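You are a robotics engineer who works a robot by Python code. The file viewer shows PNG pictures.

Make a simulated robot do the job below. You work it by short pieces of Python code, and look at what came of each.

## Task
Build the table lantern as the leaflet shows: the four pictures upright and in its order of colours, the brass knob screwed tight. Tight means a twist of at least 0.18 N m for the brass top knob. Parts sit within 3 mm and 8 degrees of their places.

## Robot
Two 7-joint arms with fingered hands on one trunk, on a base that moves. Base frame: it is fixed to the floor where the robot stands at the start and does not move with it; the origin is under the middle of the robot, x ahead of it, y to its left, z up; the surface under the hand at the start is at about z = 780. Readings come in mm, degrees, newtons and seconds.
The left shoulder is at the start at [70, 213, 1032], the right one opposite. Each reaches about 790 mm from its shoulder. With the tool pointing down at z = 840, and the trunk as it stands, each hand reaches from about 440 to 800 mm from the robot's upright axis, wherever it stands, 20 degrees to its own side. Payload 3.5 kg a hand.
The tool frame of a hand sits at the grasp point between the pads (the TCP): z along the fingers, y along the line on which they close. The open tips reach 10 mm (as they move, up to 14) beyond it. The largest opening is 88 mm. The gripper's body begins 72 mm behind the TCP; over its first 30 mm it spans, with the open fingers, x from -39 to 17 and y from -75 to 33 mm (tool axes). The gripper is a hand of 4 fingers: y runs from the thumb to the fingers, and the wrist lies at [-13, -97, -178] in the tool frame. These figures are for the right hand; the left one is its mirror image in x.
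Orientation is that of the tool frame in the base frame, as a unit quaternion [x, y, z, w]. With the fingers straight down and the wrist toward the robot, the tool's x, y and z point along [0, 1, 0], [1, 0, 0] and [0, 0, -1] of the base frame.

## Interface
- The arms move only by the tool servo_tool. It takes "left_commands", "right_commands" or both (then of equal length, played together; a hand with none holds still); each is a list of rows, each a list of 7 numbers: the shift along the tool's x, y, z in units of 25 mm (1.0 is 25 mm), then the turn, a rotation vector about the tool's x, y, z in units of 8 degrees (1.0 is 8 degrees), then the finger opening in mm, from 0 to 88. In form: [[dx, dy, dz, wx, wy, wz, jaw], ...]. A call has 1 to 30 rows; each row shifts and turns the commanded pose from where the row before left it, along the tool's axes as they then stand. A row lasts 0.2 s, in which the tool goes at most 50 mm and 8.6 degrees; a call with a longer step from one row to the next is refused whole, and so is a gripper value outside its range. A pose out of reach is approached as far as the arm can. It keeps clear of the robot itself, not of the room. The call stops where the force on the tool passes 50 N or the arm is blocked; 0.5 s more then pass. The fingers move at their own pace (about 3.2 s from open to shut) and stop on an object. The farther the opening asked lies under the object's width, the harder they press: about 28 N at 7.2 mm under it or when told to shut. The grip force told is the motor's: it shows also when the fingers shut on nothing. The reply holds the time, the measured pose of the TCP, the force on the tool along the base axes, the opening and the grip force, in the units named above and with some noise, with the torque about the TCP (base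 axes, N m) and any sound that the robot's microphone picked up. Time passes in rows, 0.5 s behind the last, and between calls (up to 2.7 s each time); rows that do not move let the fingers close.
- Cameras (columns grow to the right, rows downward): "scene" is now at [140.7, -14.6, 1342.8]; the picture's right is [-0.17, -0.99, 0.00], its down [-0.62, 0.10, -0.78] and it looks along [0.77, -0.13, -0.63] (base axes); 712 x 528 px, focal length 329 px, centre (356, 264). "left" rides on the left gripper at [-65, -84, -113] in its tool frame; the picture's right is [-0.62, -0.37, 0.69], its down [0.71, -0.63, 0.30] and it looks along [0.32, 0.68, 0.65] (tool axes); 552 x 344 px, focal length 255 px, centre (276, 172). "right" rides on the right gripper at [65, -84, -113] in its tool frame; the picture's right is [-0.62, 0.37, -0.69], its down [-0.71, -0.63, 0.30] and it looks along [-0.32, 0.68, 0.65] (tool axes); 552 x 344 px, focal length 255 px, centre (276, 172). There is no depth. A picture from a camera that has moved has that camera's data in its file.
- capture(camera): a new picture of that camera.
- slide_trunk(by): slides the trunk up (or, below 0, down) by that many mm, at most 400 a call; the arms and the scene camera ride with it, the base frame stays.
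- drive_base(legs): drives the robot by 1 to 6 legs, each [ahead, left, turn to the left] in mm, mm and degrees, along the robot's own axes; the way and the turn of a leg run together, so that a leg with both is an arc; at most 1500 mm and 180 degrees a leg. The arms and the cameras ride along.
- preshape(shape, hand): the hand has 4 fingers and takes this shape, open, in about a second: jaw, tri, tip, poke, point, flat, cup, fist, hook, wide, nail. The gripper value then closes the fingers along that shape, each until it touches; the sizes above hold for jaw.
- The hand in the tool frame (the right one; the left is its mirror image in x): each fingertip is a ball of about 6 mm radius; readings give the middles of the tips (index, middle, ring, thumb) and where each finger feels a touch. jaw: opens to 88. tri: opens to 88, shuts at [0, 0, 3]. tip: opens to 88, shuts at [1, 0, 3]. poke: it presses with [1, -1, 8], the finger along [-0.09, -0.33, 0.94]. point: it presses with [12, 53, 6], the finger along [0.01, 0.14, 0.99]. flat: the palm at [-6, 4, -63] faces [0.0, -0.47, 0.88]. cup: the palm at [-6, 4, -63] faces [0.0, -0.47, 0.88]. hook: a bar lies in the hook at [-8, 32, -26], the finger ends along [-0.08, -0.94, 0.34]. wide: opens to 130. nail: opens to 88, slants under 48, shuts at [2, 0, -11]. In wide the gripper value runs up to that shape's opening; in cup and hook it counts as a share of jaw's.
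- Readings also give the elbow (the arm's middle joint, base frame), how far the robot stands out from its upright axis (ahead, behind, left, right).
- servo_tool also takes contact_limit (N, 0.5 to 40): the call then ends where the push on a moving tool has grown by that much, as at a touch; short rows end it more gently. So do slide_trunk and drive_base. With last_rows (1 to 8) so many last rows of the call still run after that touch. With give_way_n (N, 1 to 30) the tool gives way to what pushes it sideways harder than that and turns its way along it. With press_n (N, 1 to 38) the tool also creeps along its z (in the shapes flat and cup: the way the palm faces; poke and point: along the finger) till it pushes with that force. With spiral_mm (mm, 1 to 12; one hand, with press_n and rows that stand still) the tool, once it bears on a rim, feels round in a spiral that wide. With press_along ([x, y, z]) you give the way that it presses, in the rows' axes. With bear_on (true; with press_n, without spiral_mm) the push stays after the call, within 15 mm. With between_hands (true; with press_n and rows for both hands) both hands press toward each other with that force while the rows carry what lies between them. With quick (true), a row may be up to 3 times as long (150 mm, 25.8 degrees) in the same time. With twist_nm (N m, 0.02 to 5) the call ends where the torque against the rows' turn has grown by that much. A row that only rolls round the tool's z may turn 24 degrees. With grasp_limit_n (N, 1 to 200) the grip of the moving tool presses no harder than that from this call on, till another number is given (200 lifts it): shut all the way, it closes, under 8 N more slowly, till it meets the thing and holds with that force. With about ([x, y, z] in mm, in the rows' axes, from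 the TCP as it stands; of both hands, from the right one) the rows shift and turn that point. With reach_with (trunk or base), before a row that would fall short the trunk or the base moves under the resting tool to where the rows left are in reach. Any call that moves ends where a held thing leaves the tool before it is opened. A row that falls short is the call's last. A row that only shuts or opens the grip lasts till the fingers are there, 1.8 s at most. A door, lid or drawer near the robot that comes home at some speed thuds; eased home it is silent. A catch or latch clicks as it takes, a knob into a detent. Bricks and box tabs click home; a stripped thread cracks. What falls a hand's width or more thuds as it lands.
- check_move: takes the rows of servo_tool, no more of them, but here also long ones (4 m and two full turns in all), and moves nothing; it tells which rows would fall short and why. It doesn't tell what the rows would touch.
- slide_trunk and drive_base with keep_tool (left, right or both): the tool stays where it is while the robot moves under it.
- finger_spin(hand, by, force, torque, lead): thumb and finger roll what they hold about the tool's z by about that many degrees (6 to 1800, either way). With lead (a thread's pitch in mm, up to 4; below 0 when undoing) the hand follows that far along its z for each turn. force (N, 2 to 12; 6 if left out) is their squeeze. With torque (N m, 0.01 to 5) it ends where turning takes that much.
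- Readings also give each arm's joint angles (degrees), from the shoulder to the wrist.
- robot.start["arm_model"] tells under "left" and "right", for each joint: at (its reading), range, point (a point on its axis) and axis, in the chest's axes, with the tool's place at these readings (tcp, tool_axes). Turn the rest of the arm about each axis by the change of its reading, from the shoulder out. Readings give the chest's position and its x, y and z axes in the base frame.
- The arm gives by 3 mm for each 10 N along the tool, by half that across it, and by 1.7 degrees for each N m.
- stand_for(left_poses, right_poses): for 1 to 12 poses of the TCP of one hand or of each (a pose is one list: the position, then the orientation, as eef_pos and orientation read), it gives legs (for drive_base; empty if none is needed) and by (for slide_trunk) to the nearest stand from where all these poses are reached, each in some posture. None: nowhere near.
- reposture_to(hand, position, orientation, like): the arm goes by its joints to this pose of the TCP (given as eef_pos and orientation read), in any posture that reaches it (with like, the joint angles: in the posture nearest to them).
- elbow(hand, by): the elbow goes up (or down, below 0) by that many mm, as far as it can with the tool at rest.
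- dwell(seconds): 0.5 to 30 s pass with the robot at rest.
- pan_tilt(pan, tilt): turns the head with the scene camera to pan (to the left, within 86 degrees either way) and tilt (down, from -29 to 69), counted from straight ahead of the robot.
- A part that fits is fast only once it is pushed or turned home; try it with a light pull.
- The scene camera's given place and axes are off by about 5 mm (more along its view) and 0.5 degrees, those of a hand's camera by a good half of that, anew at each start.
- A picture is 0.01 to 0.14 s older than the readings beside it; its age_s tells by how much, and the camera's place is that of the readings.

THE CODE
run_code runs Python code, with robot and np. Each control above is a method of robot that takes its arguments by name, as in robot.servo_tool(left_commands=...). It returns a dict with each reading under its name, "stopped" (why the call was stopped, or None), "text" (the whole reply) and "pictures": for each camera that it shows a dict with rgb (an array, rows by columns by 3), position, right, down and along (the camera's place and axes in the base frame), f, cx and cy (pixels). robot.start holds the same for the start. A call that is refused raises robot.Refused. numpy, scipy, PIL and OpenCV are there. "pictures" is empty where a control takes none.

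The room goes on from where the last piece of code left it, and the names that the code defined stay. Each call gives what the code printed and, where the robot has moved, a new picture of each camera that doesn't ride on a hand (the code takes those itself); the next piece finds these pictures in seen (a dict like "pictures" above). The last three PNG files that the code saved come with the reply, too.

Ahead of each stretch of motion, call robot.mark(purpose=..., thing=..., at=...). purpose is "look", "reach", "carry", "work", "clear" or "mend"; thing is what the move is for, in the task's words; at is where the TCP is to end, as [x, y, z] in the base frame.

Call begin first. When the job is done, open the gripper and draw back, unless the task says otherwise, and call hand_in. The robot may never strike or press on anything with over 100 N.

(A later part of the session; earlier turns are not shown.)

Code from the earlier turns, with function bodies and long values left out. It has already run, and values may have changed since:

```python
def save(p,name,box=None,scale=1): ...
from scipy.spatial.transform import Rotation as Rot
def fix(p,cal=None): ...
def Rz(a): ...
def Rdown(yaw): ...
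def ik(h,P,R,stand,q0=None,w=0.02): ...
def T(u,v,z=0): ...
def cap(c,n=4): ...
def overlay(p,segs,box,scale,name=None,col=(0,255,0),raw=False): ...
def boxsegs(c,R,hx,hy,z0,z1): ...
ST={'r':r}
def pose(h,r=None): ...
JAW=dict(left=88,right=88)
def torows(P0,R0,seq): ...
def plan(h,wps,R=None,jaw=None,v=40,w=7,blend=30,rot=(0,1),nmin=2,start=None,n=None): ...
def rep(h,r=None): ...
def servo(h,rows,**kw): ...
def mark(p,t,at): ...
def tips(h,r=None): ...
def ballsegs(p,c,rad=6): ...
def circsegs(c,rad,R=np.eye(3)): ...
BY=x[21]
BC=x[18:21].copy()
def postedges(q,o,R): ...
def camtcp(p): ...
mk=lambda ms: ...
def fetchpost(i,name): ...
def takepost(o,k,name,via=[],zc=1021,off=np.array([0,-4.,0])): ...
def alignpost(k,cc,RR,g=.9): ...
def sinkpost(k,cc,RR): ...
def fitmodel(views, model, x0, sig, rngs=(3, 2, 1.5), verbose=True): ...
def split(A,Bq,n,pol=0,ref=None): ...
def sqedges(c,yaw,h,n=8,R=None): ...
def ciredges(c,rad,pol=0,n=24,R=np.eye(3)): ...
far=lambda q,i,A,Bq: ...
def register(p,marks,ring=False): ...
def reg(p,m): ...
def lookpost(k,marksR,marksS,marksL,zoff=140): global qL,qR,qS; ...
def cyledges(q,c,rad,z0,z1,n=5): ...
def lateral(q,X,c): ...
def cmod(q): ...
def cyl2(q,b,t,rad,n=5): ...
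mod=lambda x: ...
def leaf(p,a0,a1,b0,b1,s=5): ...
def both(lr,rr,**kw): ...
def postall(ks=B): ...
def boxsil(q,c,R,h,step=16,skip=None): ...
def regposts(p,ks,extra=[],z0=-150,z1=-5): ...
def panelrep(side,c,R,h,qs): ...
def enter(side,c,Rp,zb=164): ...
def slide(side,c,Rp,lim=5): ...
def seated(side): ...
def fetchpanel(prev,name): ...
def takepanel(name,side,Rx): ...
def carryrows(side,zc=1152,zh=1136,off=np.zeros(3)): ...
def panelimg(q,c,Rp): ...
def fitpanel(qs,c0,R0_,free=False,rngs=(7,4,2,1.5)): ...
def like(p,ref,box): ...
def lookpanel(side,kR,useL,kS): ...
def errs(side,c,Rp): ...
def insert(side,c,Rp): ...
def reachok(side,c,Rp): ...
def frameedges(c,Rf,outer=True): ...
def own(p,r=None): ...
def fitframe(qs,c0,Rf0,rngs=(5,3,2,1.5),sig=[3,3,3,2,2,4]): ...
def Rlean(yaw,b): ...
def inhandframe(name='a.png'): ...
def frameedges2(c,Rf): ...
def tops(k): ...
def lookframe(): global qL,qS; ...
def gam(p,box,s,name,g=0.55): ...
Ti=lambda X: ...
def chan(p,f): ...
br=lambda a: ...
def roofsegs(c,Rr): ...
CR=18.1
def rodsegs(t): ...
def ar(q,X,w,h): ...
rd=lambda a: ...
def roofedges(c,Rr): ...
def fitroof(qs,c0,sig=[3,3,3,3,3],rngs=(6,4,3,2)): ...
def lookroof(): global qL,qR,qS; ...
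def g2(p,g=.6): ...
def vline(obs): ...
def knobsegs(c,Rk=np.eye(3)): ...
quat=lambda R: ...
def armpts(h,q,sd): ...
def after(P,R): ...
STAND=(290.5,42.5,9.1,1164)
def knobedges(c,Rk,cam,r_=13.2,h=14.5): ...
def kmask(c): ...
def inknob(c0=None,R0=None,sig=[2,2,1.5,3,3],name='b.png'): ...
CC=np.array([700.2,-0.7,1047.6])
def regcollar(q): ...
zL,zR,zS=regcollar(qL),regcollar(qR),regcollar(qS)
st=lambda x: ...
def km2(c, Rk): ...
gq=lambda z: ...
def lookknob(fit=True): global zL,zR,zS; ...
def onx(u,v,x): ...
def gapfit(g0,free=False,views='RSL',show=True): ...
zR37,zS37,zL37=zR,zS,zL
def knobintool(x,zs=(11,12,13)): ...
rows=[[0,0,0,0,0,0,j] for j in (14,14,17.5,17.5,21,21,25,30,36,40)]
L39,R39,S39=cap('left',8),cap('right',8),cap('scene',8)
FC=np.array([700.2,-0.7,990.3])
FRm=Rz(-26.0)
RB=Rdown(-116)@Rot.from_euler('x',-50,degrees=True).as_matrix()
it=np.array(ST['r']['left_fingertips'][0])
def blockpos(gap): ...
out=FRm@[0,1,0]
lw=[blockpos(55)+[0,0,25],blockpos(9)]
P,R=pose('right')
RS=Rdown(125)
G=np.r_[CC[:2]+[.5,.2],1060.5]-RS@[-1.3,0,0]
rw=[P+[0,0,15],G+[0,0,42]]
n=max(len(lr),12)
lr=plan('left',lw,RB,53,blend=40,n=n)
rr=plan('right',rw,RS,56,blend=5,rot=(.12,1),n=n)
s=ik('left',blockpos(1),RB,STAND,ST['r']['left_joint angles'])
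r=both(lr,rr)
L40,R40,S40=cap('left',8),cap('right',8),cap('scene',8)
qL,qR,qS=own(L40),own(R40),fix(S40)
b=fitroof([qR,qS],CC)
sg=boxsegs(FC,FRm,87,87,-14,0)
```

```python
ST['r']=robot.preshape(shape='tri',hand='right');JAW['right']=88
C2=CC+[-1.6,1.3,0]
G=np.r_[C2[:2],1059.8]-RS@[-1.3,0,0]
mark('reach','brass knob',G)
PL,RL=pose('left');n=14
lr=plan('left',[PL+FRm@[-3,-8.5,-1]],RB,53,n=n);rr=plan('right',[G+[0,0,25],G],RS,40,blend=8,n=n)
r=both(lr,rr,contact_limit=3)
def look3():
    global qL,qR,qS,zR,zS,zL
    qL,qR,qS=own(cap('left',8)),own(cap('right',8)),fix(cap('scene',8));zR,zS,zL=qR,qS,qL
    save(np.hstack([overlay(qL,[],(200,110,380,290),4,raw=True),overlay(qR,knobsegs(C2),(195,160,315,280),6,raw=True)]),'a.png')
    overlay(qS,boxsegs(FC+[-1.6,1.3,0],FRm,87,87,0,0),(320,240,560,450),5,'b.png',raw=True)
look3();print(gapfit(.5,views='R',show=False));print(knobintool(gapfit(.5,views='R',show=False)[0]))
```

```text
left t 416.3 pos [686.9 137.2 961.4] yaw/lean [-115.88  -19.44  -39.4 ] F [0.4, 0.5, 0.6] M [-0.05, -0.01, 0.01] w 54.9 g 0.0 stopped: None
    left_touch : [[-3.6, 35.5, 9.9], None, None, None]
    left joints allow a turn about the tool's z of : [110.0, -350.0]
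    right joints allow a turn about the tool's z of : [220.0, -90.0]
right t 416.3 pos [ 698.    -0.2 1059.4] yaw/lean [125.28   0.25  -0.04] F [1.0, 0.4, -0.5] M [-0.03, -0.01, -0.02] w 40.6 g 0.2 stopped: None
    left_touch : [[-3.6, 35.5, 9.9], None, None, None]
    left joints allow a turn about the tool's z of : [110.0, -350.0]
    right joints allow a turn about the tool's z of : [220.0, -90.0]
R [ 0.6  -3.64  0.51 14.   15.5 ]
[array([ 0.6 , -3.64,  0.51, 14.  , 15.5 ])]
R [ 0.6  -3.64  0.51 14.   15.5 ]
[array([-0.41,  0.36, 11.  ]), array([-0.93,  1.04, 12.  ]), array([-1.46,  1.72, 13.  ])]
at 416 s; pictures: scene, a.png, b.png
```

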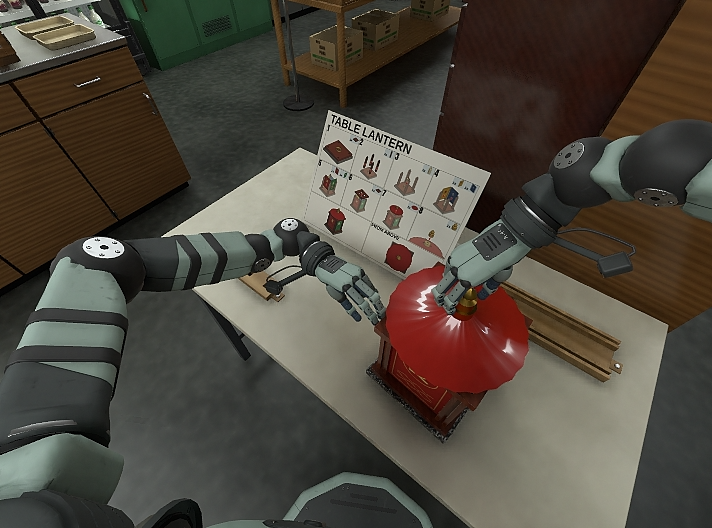

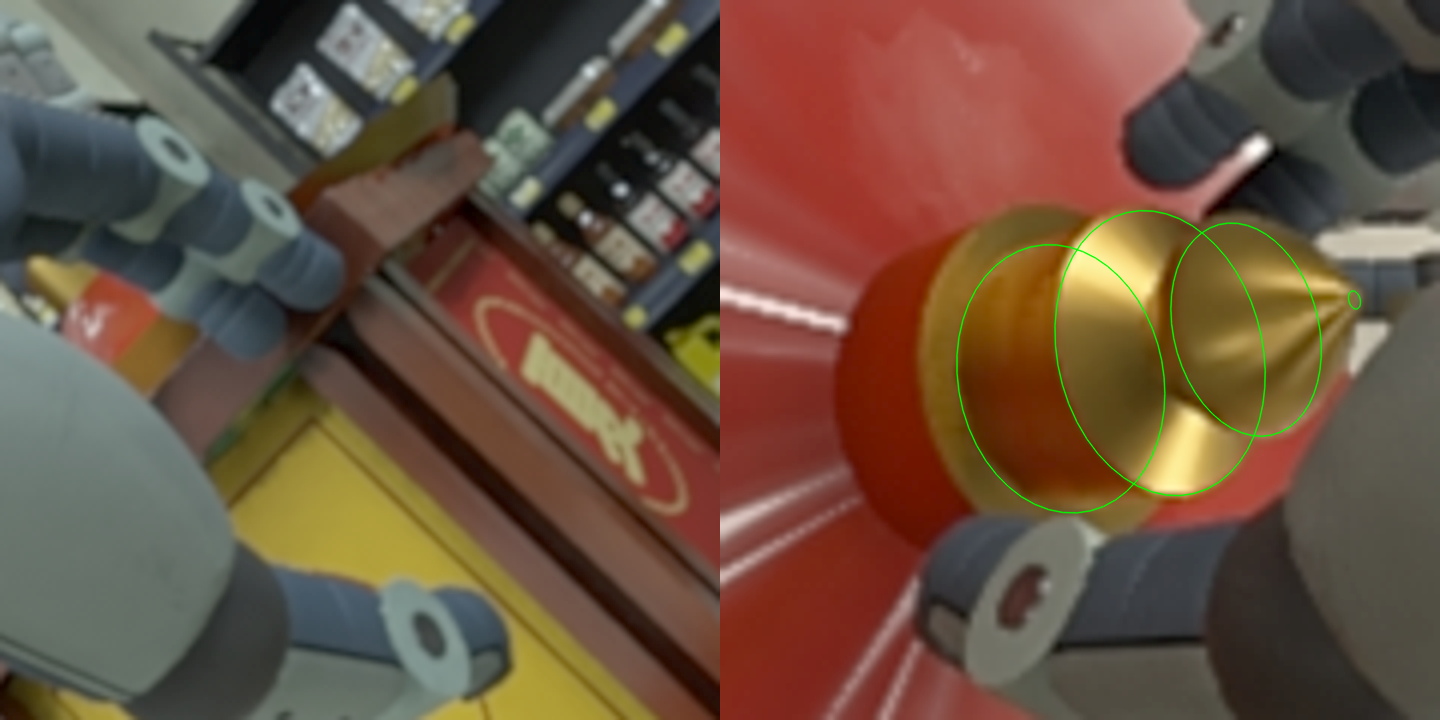

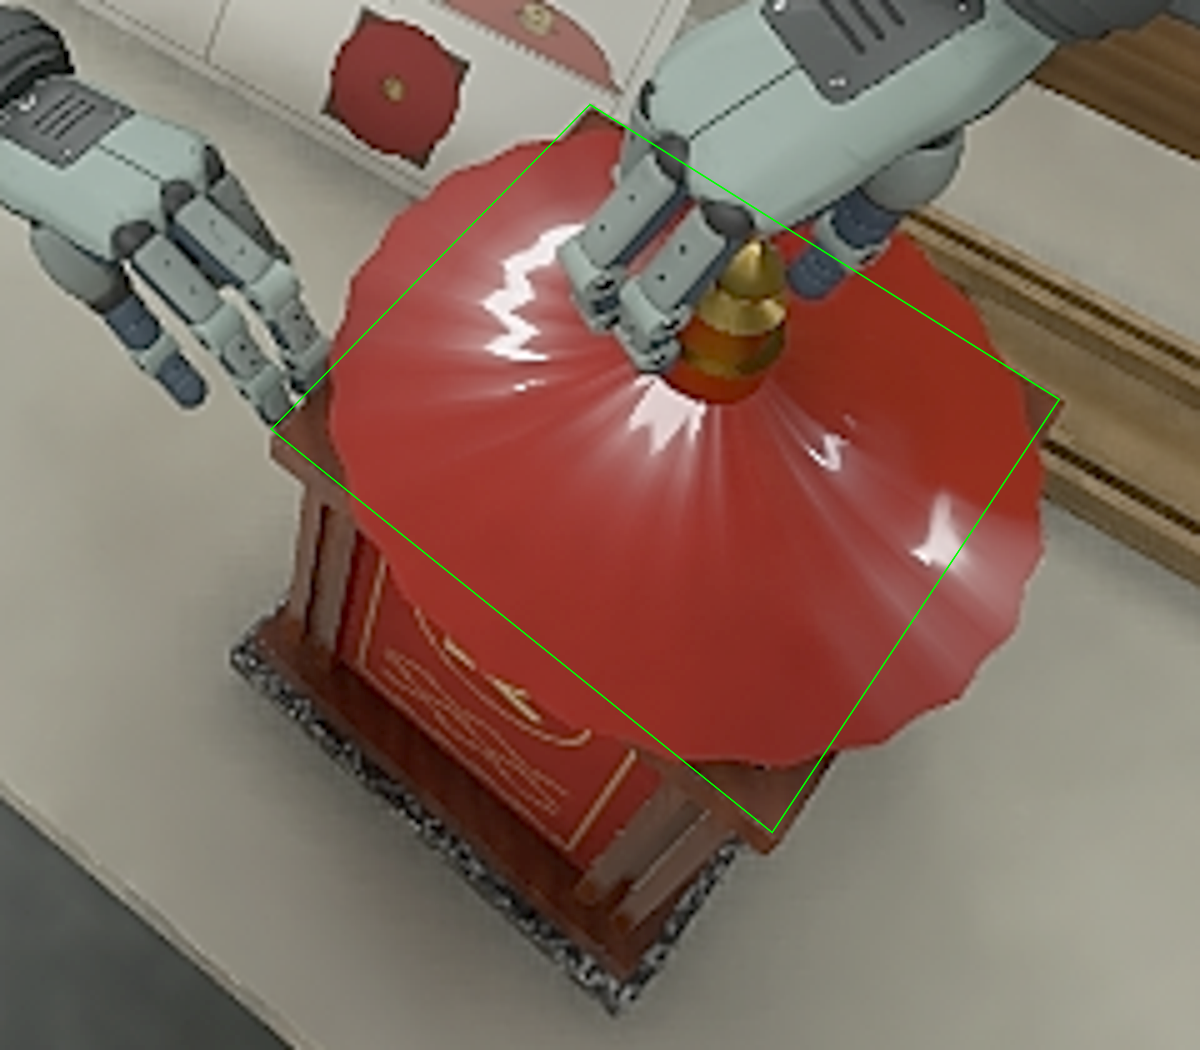

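```python
P,R=pose('right');mark('work','brass knob',P)
r=servo('right',[[0,0,0,0,0,0,0]]*3,grasp_limit_n=22);print(r['right_fingertips'])
look3()
c=robot.capture(camera='right');print([k for k in c])
```

```text
right t 418.4 pos [ 698.    -0.6 1059.2] yaw/lean [125.28   0.25  -0.04] F [-0.1, -1.3, 0.7] M [-0.03, -0.02, 0.02] w 19.8 g 15.9 stopped: None
    left_mean force : [0.27, 0.86, 0.15]
    left_touch : [[-4.5, 34.4, 9.5], None, None, None]
    right_mean force : [-0.06, -0.23, -0.12]
    right_touch : [[4.3, 12.0, 3.1], [-7.3, 11.5, 2.3], None, [0.6, -11.6, 2.4]]
    right joints allow a turn about the tool's z of : [220.0, -90.0]
[[6.5, 15.1, 3.4], [-8.0, 15.1, 2.2], [-21.1, -5.4, -52.6], [-0.1, -16.4, 1.9]]
['stopped', 'text', 'taken', 'pictures']
at 418 s; pictures: scene, a.png, b.png
```

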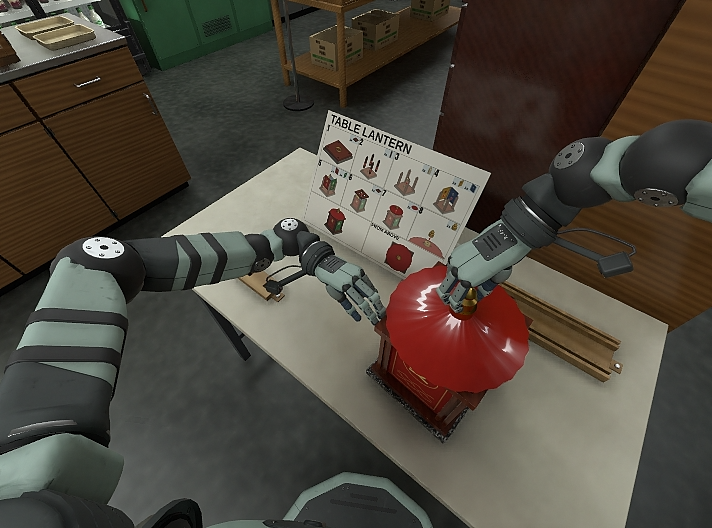

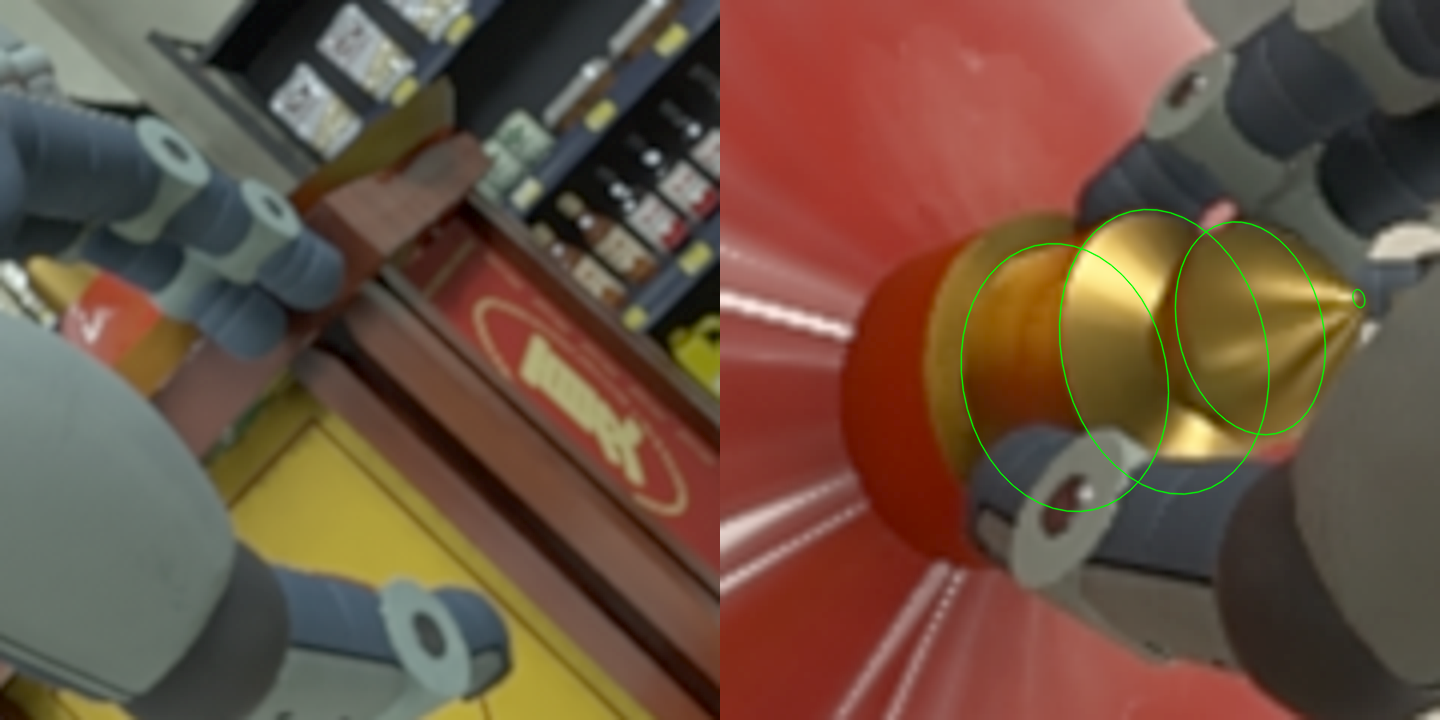

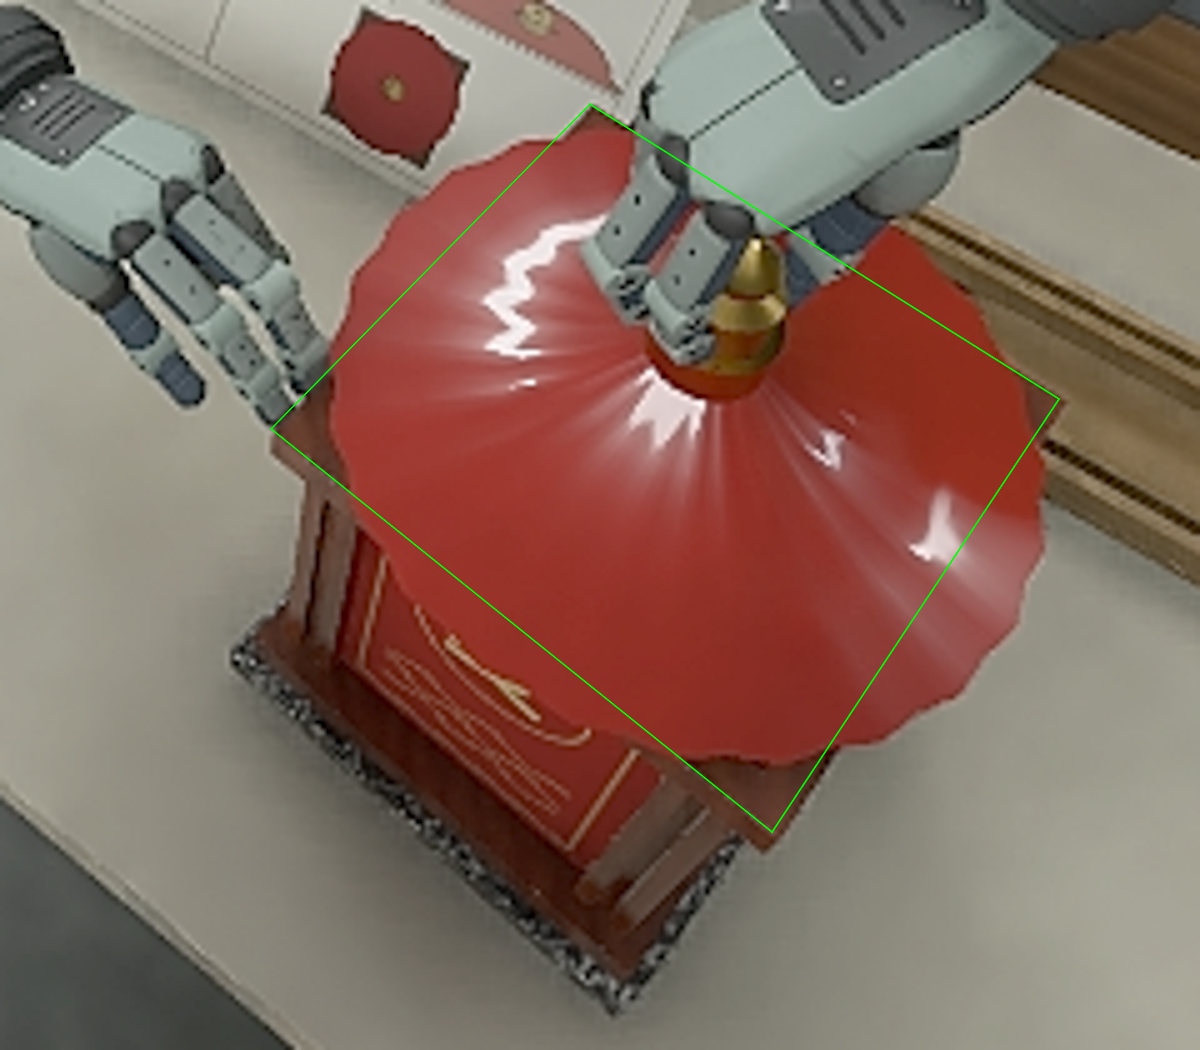

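```python
rows=[[0,0,0,0,0,3/8,0]]*12
r=servo('right',rows,twist_nm=0.26,about=[-1,0.2,0]);print(r['right_fingertips']);rep('left')
look3()
```

```text
right t 421.3 pos [ 697.7   -0.5 1059.3] yaw/lean [101.59  -0.37   0.19] F [-1.9, -1.6, 0.7] M [0.02, 0.01, 0.31] w 17.5 g 21.8 stopped: stopped in row 9 (right hand): the torque grew by the amount asked; the commanded pose is now the measured one
    left_touch : [[-4.2, 35.2, 8.3], None, None, None]
    right_touch : [[6.4, 11.7, 2.6], [-6.5, 13.0, 2.5], None, [-2.0, -13.4, 2.0]]
    right joints allow a turn about the tool's z of : [200.0, -110.0]
    stopped in row 9 (right hand) : the torque grew by the amount asked; the commanded pose is now the measured one
[[7.9, 14.4, 2.6], [-7.6, 16.2, 3.3], [-20.8, -4.5, -55.0], [-2.6, -15.7, 2.0]]
left t 421.3 pos [688.5 136.4 961.7] yaw/lean [-115.71  -19.39  -39.36] F [1.8, 1.6, -0.6] M [0.0, 0.01, 0.02] w 53.2 g 0.1 stopped: stopped in row 9 (right hand): the torque grew by the amount asked; the commanded pose is now the measured one
    left_touch : [[-4.2, 35.2, 8.3], None, None, None]
    right_touch : [[6.4, 11.7, 2.6], [-6.5, 13.0, 2.5], None, [-2.0, -13.4, 2.0]]
    right joints allow a turn about the tool's z of : [200.0, -110.0]
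    stopped in row 9 (right hand) : the torque grew by the amount asked; the commanded pose is now the measured one
at 421 s; pictures: scene, a.png, b.png
```

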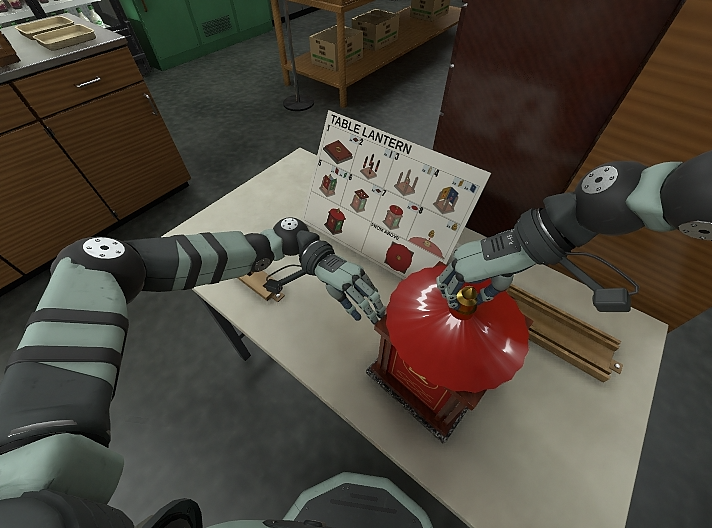

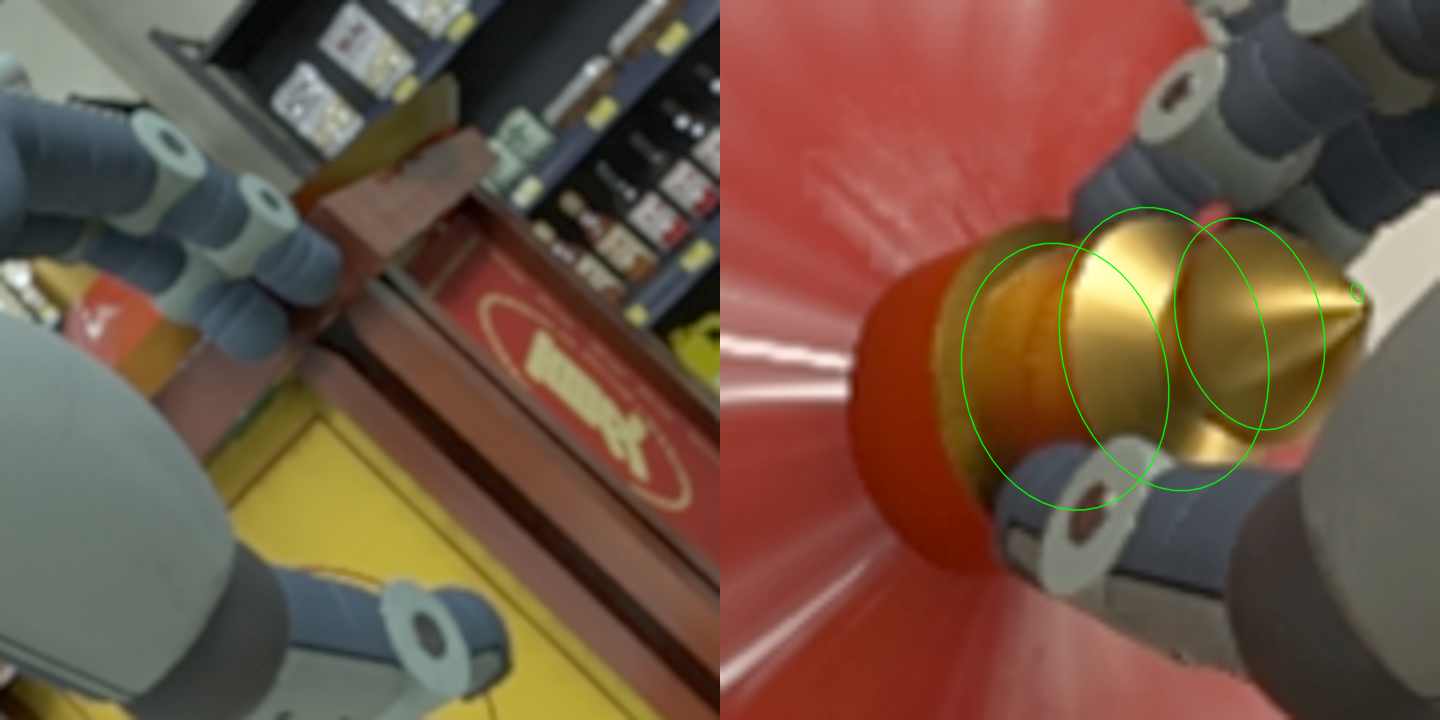

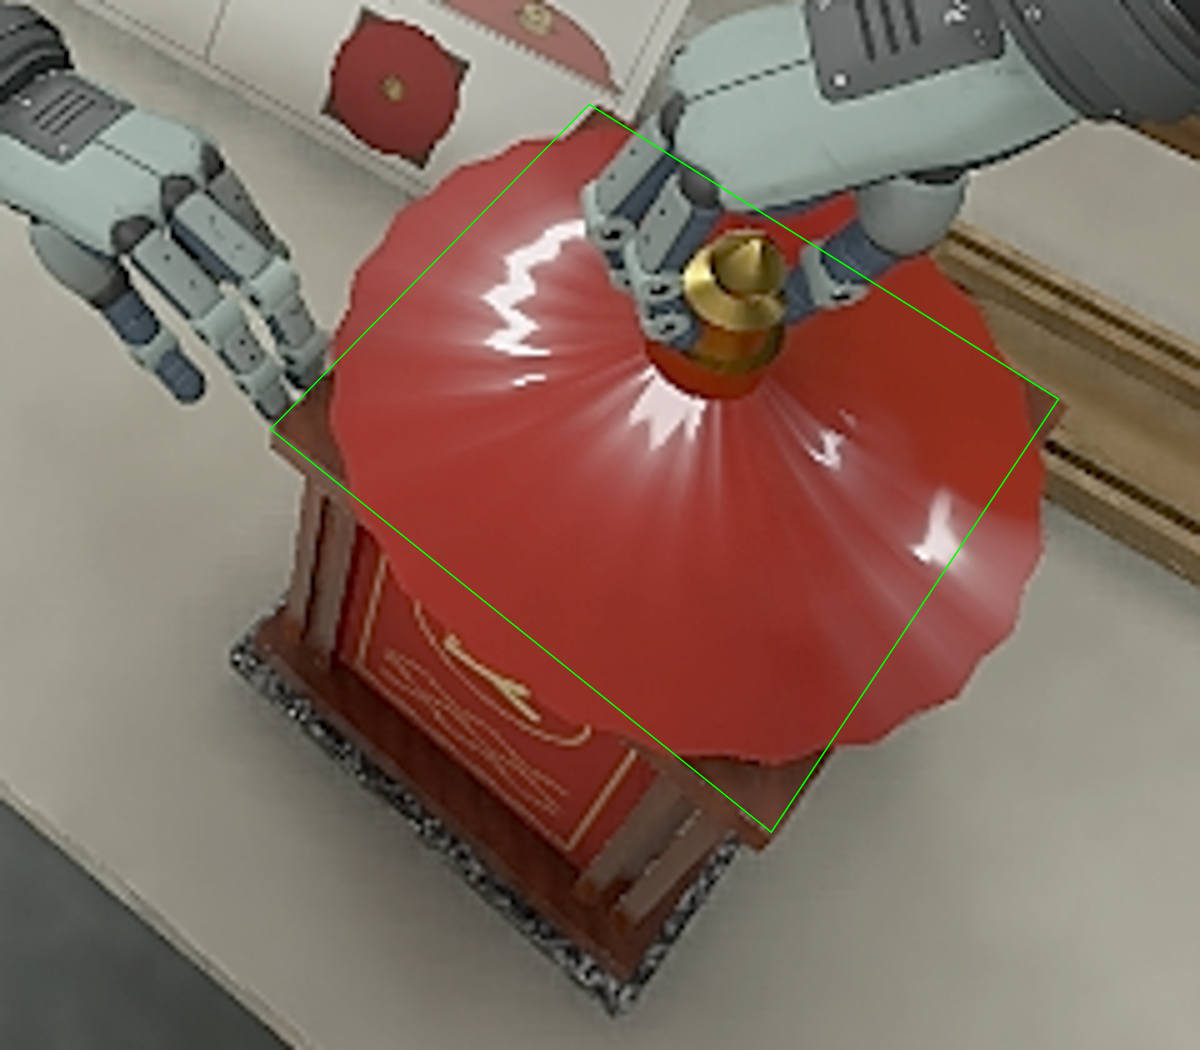

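```python
P,R=pose('right');PL,RL=pose('left')
ER=T(660,40,1130);RER=Rdown(70)
EL=PL+FRm@[-25,150,45];REL=Rdown(-116)@Rot.from_euler('x',-25,degrees=True).as_matrix()
mark('clear','brass knob',ER)
r0=[[0,0,0,0,0,0,46]]*6
l0=torows(PL,RL,[(PL+out*k,RL,53) for k in (0,0,1,3,6,10)])
n=14
rr=r0+plan('right',[P+[0,0,75],ER],RER,46,blend=25,rot=(.3,1),n=n)
lr=l0+plan('left',[PL+out*50,EL],REL,53,blend=25,rot=(.2,1),n=n,start=(PL+out*10,RL))
c=robot.check_move(left_commands=lr,right_commands=rr);print(c['text'][:100])
if c['text'].startswith('every row'):
    r=both(lr,rr)
    L41,R41,S41=cap('left',8),cap('right',8),cap('scene',8);r41=r
    save(g2(L41,.7),'a.png',None,2.5);save(g2(R41,.7),'b.png',None,2.5);save(g2(S41,.7),'c.png',(320,230,580,460),5)
```

```text
right hand would fall short: row 19, 20 (row 19: joint 1, 5 at its end (1 is at the shoulder); short
at 421 s; pictures: scene
```

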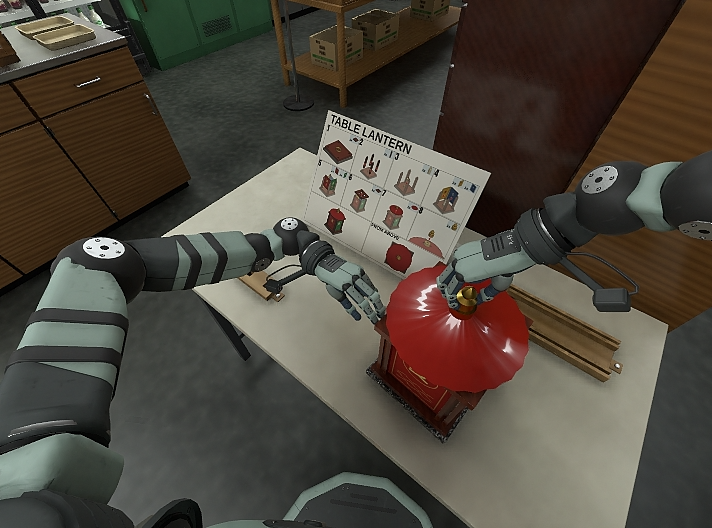

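```python
ER=T(770,60,1115);RER=Rdown(95)
rr=r0+plan('right',[P+[0,0,70],ER],RER,46,blend=22,rot=(.3,1),n=n)
c=robot.check_move(left_commands=lr,right_commands=rr);print(c['text'][:100])
if c['text'].startswith('every row'):
    mark('clear','brass knob',ER)
    r=both(lr,rr)
    L41,R41,S41=cap('left',8),cap('right',8),cap('scene',8);r41=r
    save(g2(L41,.7),'a.png',None,2.5);save(g2(R41,.7),'b.png',None,2.5);save(g2(S41,.7),'c.png',(320,230,580,460),5)
```

```text
every row is in reach
left fingertips at the last pose, as now bent (base frame): [[710.0, 259.0, 10
left t 427.0 pos [ 731.3  282.1 1006.2] yaw/lean [-115.96  -10.56  -21.91] F [0.1, 0.1, 0.7] M [0.03, 0.01, 0.04] w 52.9 g 0.0 stopped: None
    left joints allow a turn about the tool's z of : [110.0, -360.0]
    right joints allow a turn about the tool's z of : [320.0, -120.0]
right t 427.0 pos [ 737.9 -220.6 1116.1] yaw/lean [94.7   0.34  0.01] F [0.0, -0.3, -0.4] M [0.02, 0.02, -0.04] w 45.5 g 0.1 stopped: None
    left joints allow a turn about the tool's z of : [110.0, -360.0]
    right joints allow a turn about the tool's z of : [320.0, -120.0]
at 427 s; pictures: scene, a.png, b.png, c.png
```

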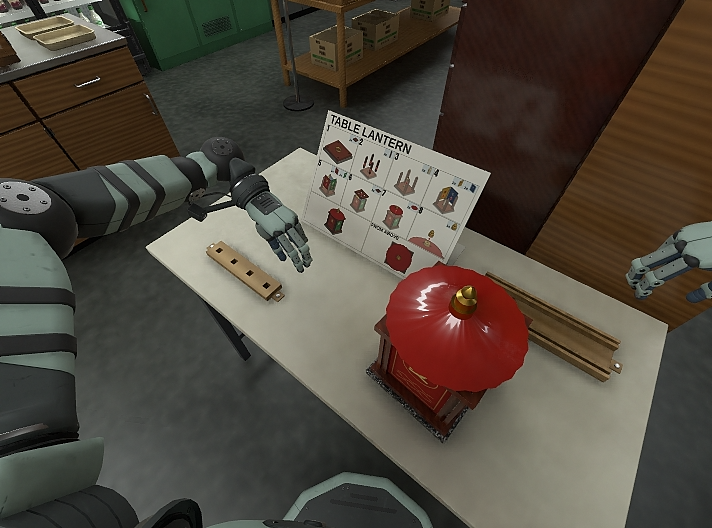

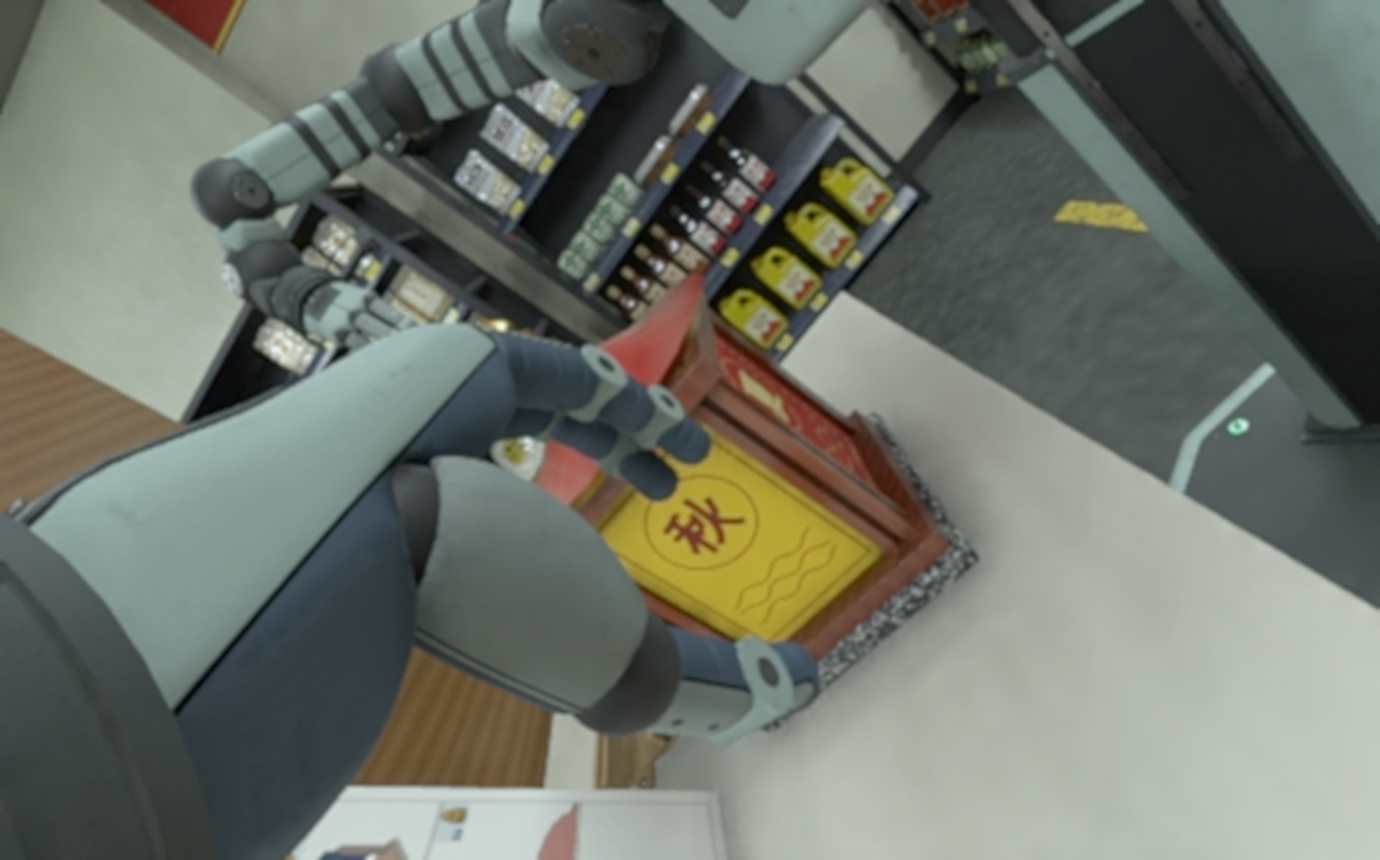

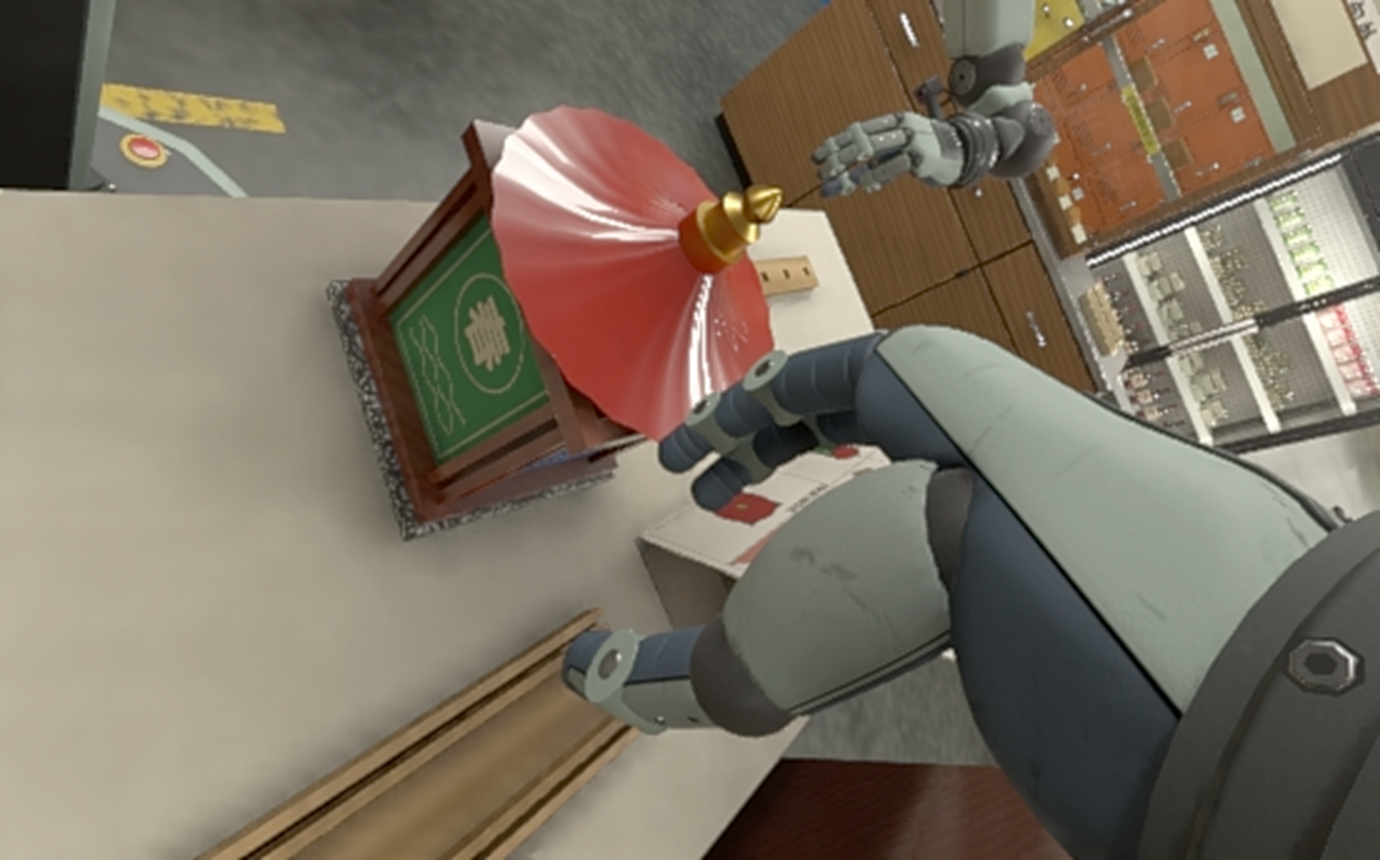

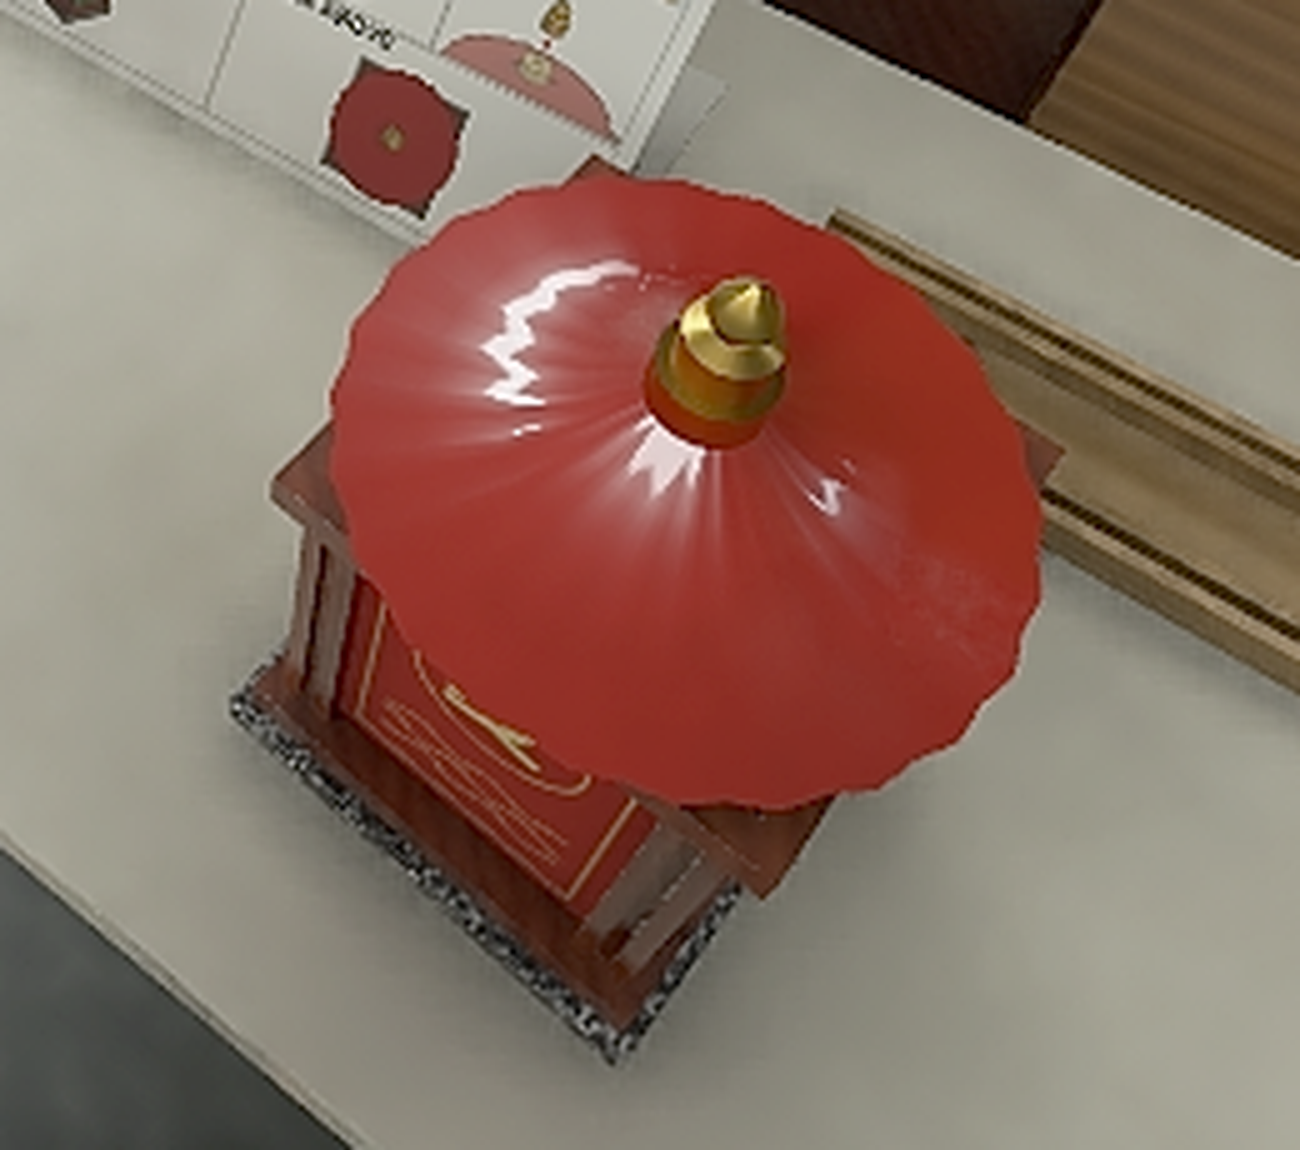

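```python
qL,qR,qS=own(L41),own(R41),fix(S41);zL,zR,zS=qL,qR,qS
b=fitroof([qR,qS],CC+[-1,.5,0]);print('roof centre - base centre',b[0]-BC)
Rb=Rz(BY)
sg=boxsegs(BC,Rb,87,87,0,0)+boxsegs(BC,Rb,87,87,162,176)+knobsegs(BC+[0,0,233.5])+circsegs(BC+[0,0,233.5],CR)
def two(q,sg,box,s,name): save(np.hstack([overlay(q,s_,box,s,raw=True) for s_ in (sg,[])]),name)
two(qR,sg+postall(['NR','FR'])+seated('right'),(120,30,330,225),3.6,'a.png')
two(qL,sg+postall(['NL','FL','NR'])+seated('left'),(200,95,400,295),3.6,'b.png')
print(gapfit(.5,views='RS',show=False))
save(np.hstack([overlay(qR,[],(160,150,270,225),7,raw=True),overlay(qR,[],(265,65,320,120),525/55,raw=True)[:525]]),'c.png')
```

```text
fit [ 0.02 -1.15  0.95  0.24  0.  ] n 136 med px 0.2 sd [0.18 0.15 0.14 0.1  0.12]
roof centre - base centre [  0.69  -1.21 234.25]
R [ 0.29 -0.37  0.74 14.   15.5 ]
S [ 0.41  0.68  0.43 14.   15.5 ]
[array([ 0.29, -0.37,  0.74, 14.  , 15.5 ]), array([ 0.41,  0.68,  0.43, 14.  , 15.5 ])]
at 427 s; pictures: a.png, b.png, c.png
```

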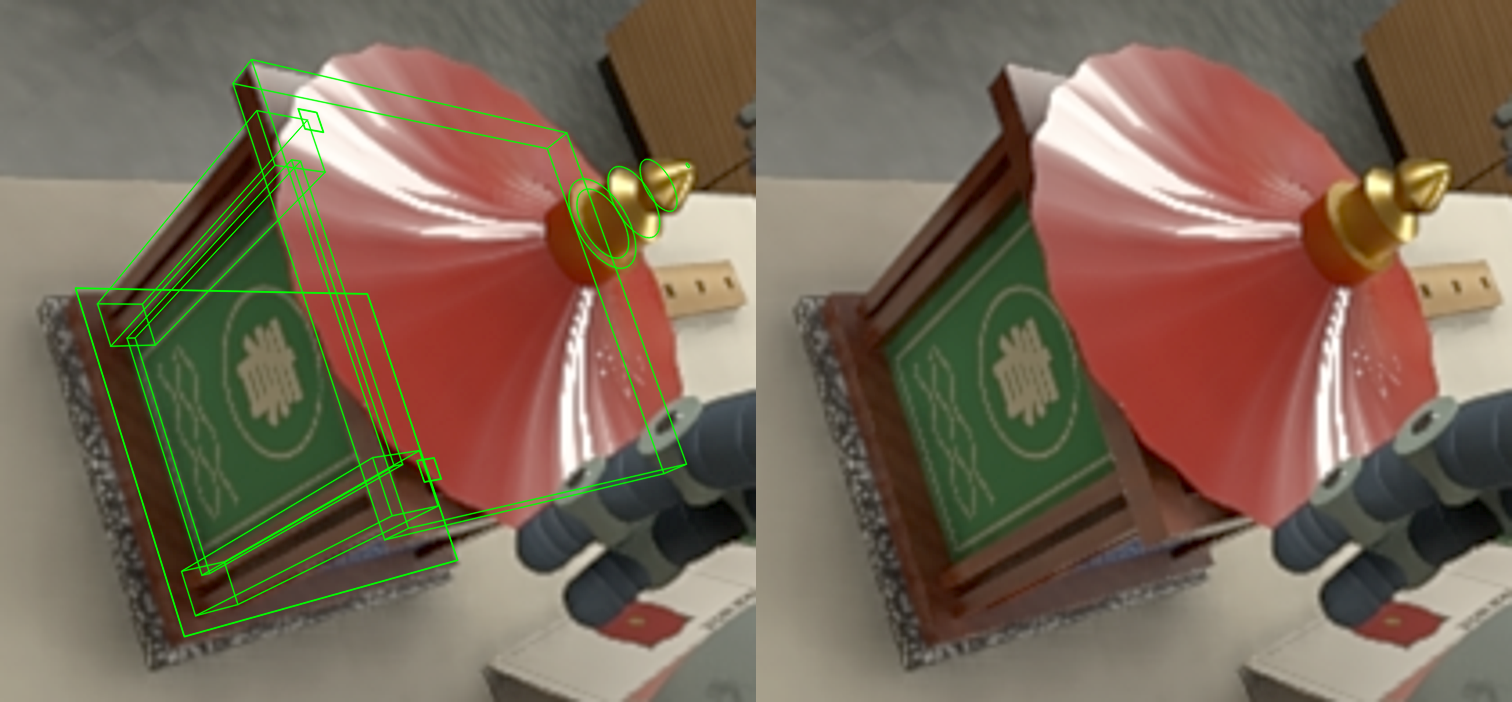

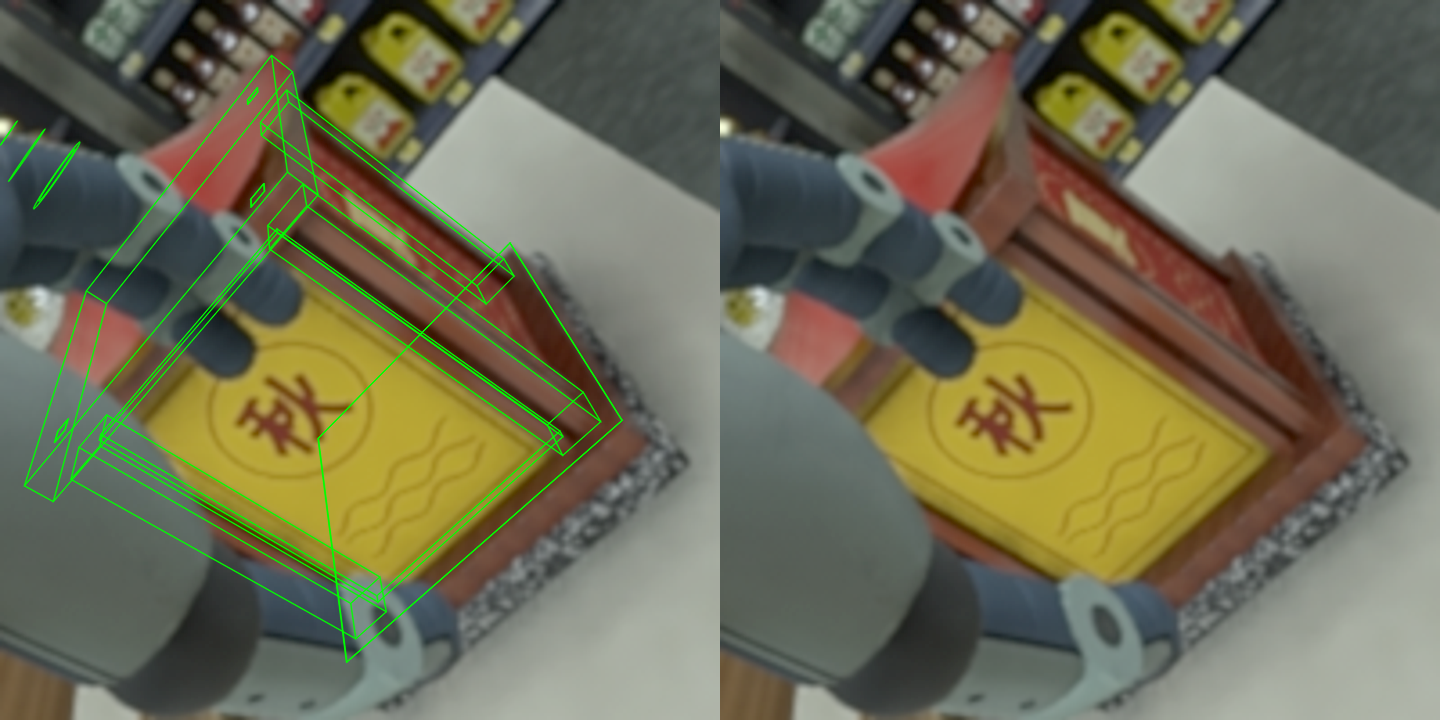

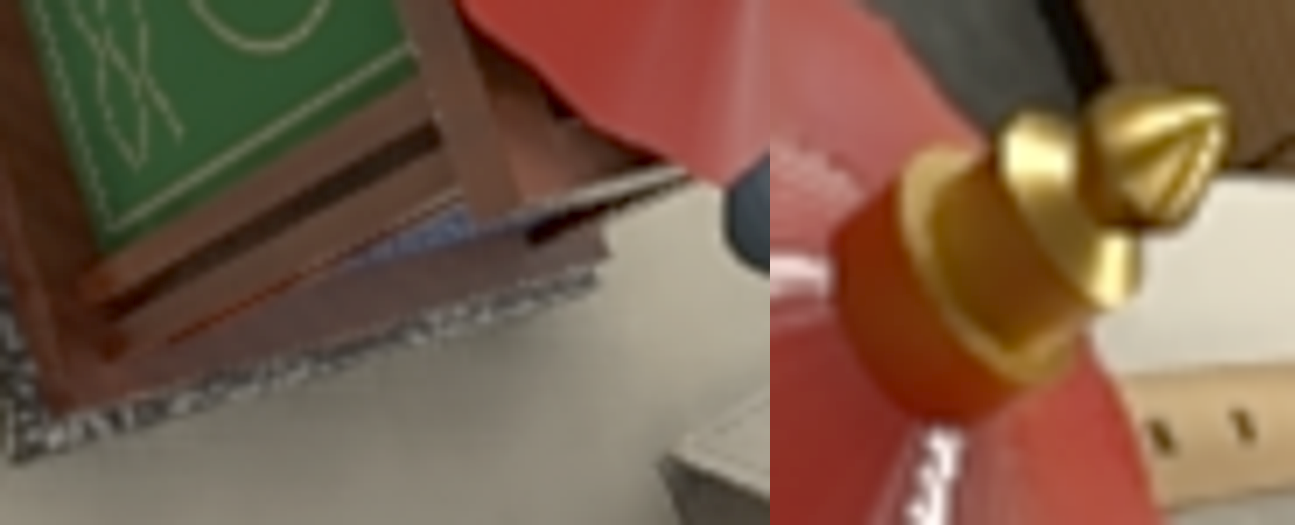

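Request:
hand_in()

```text
Handed in.
```

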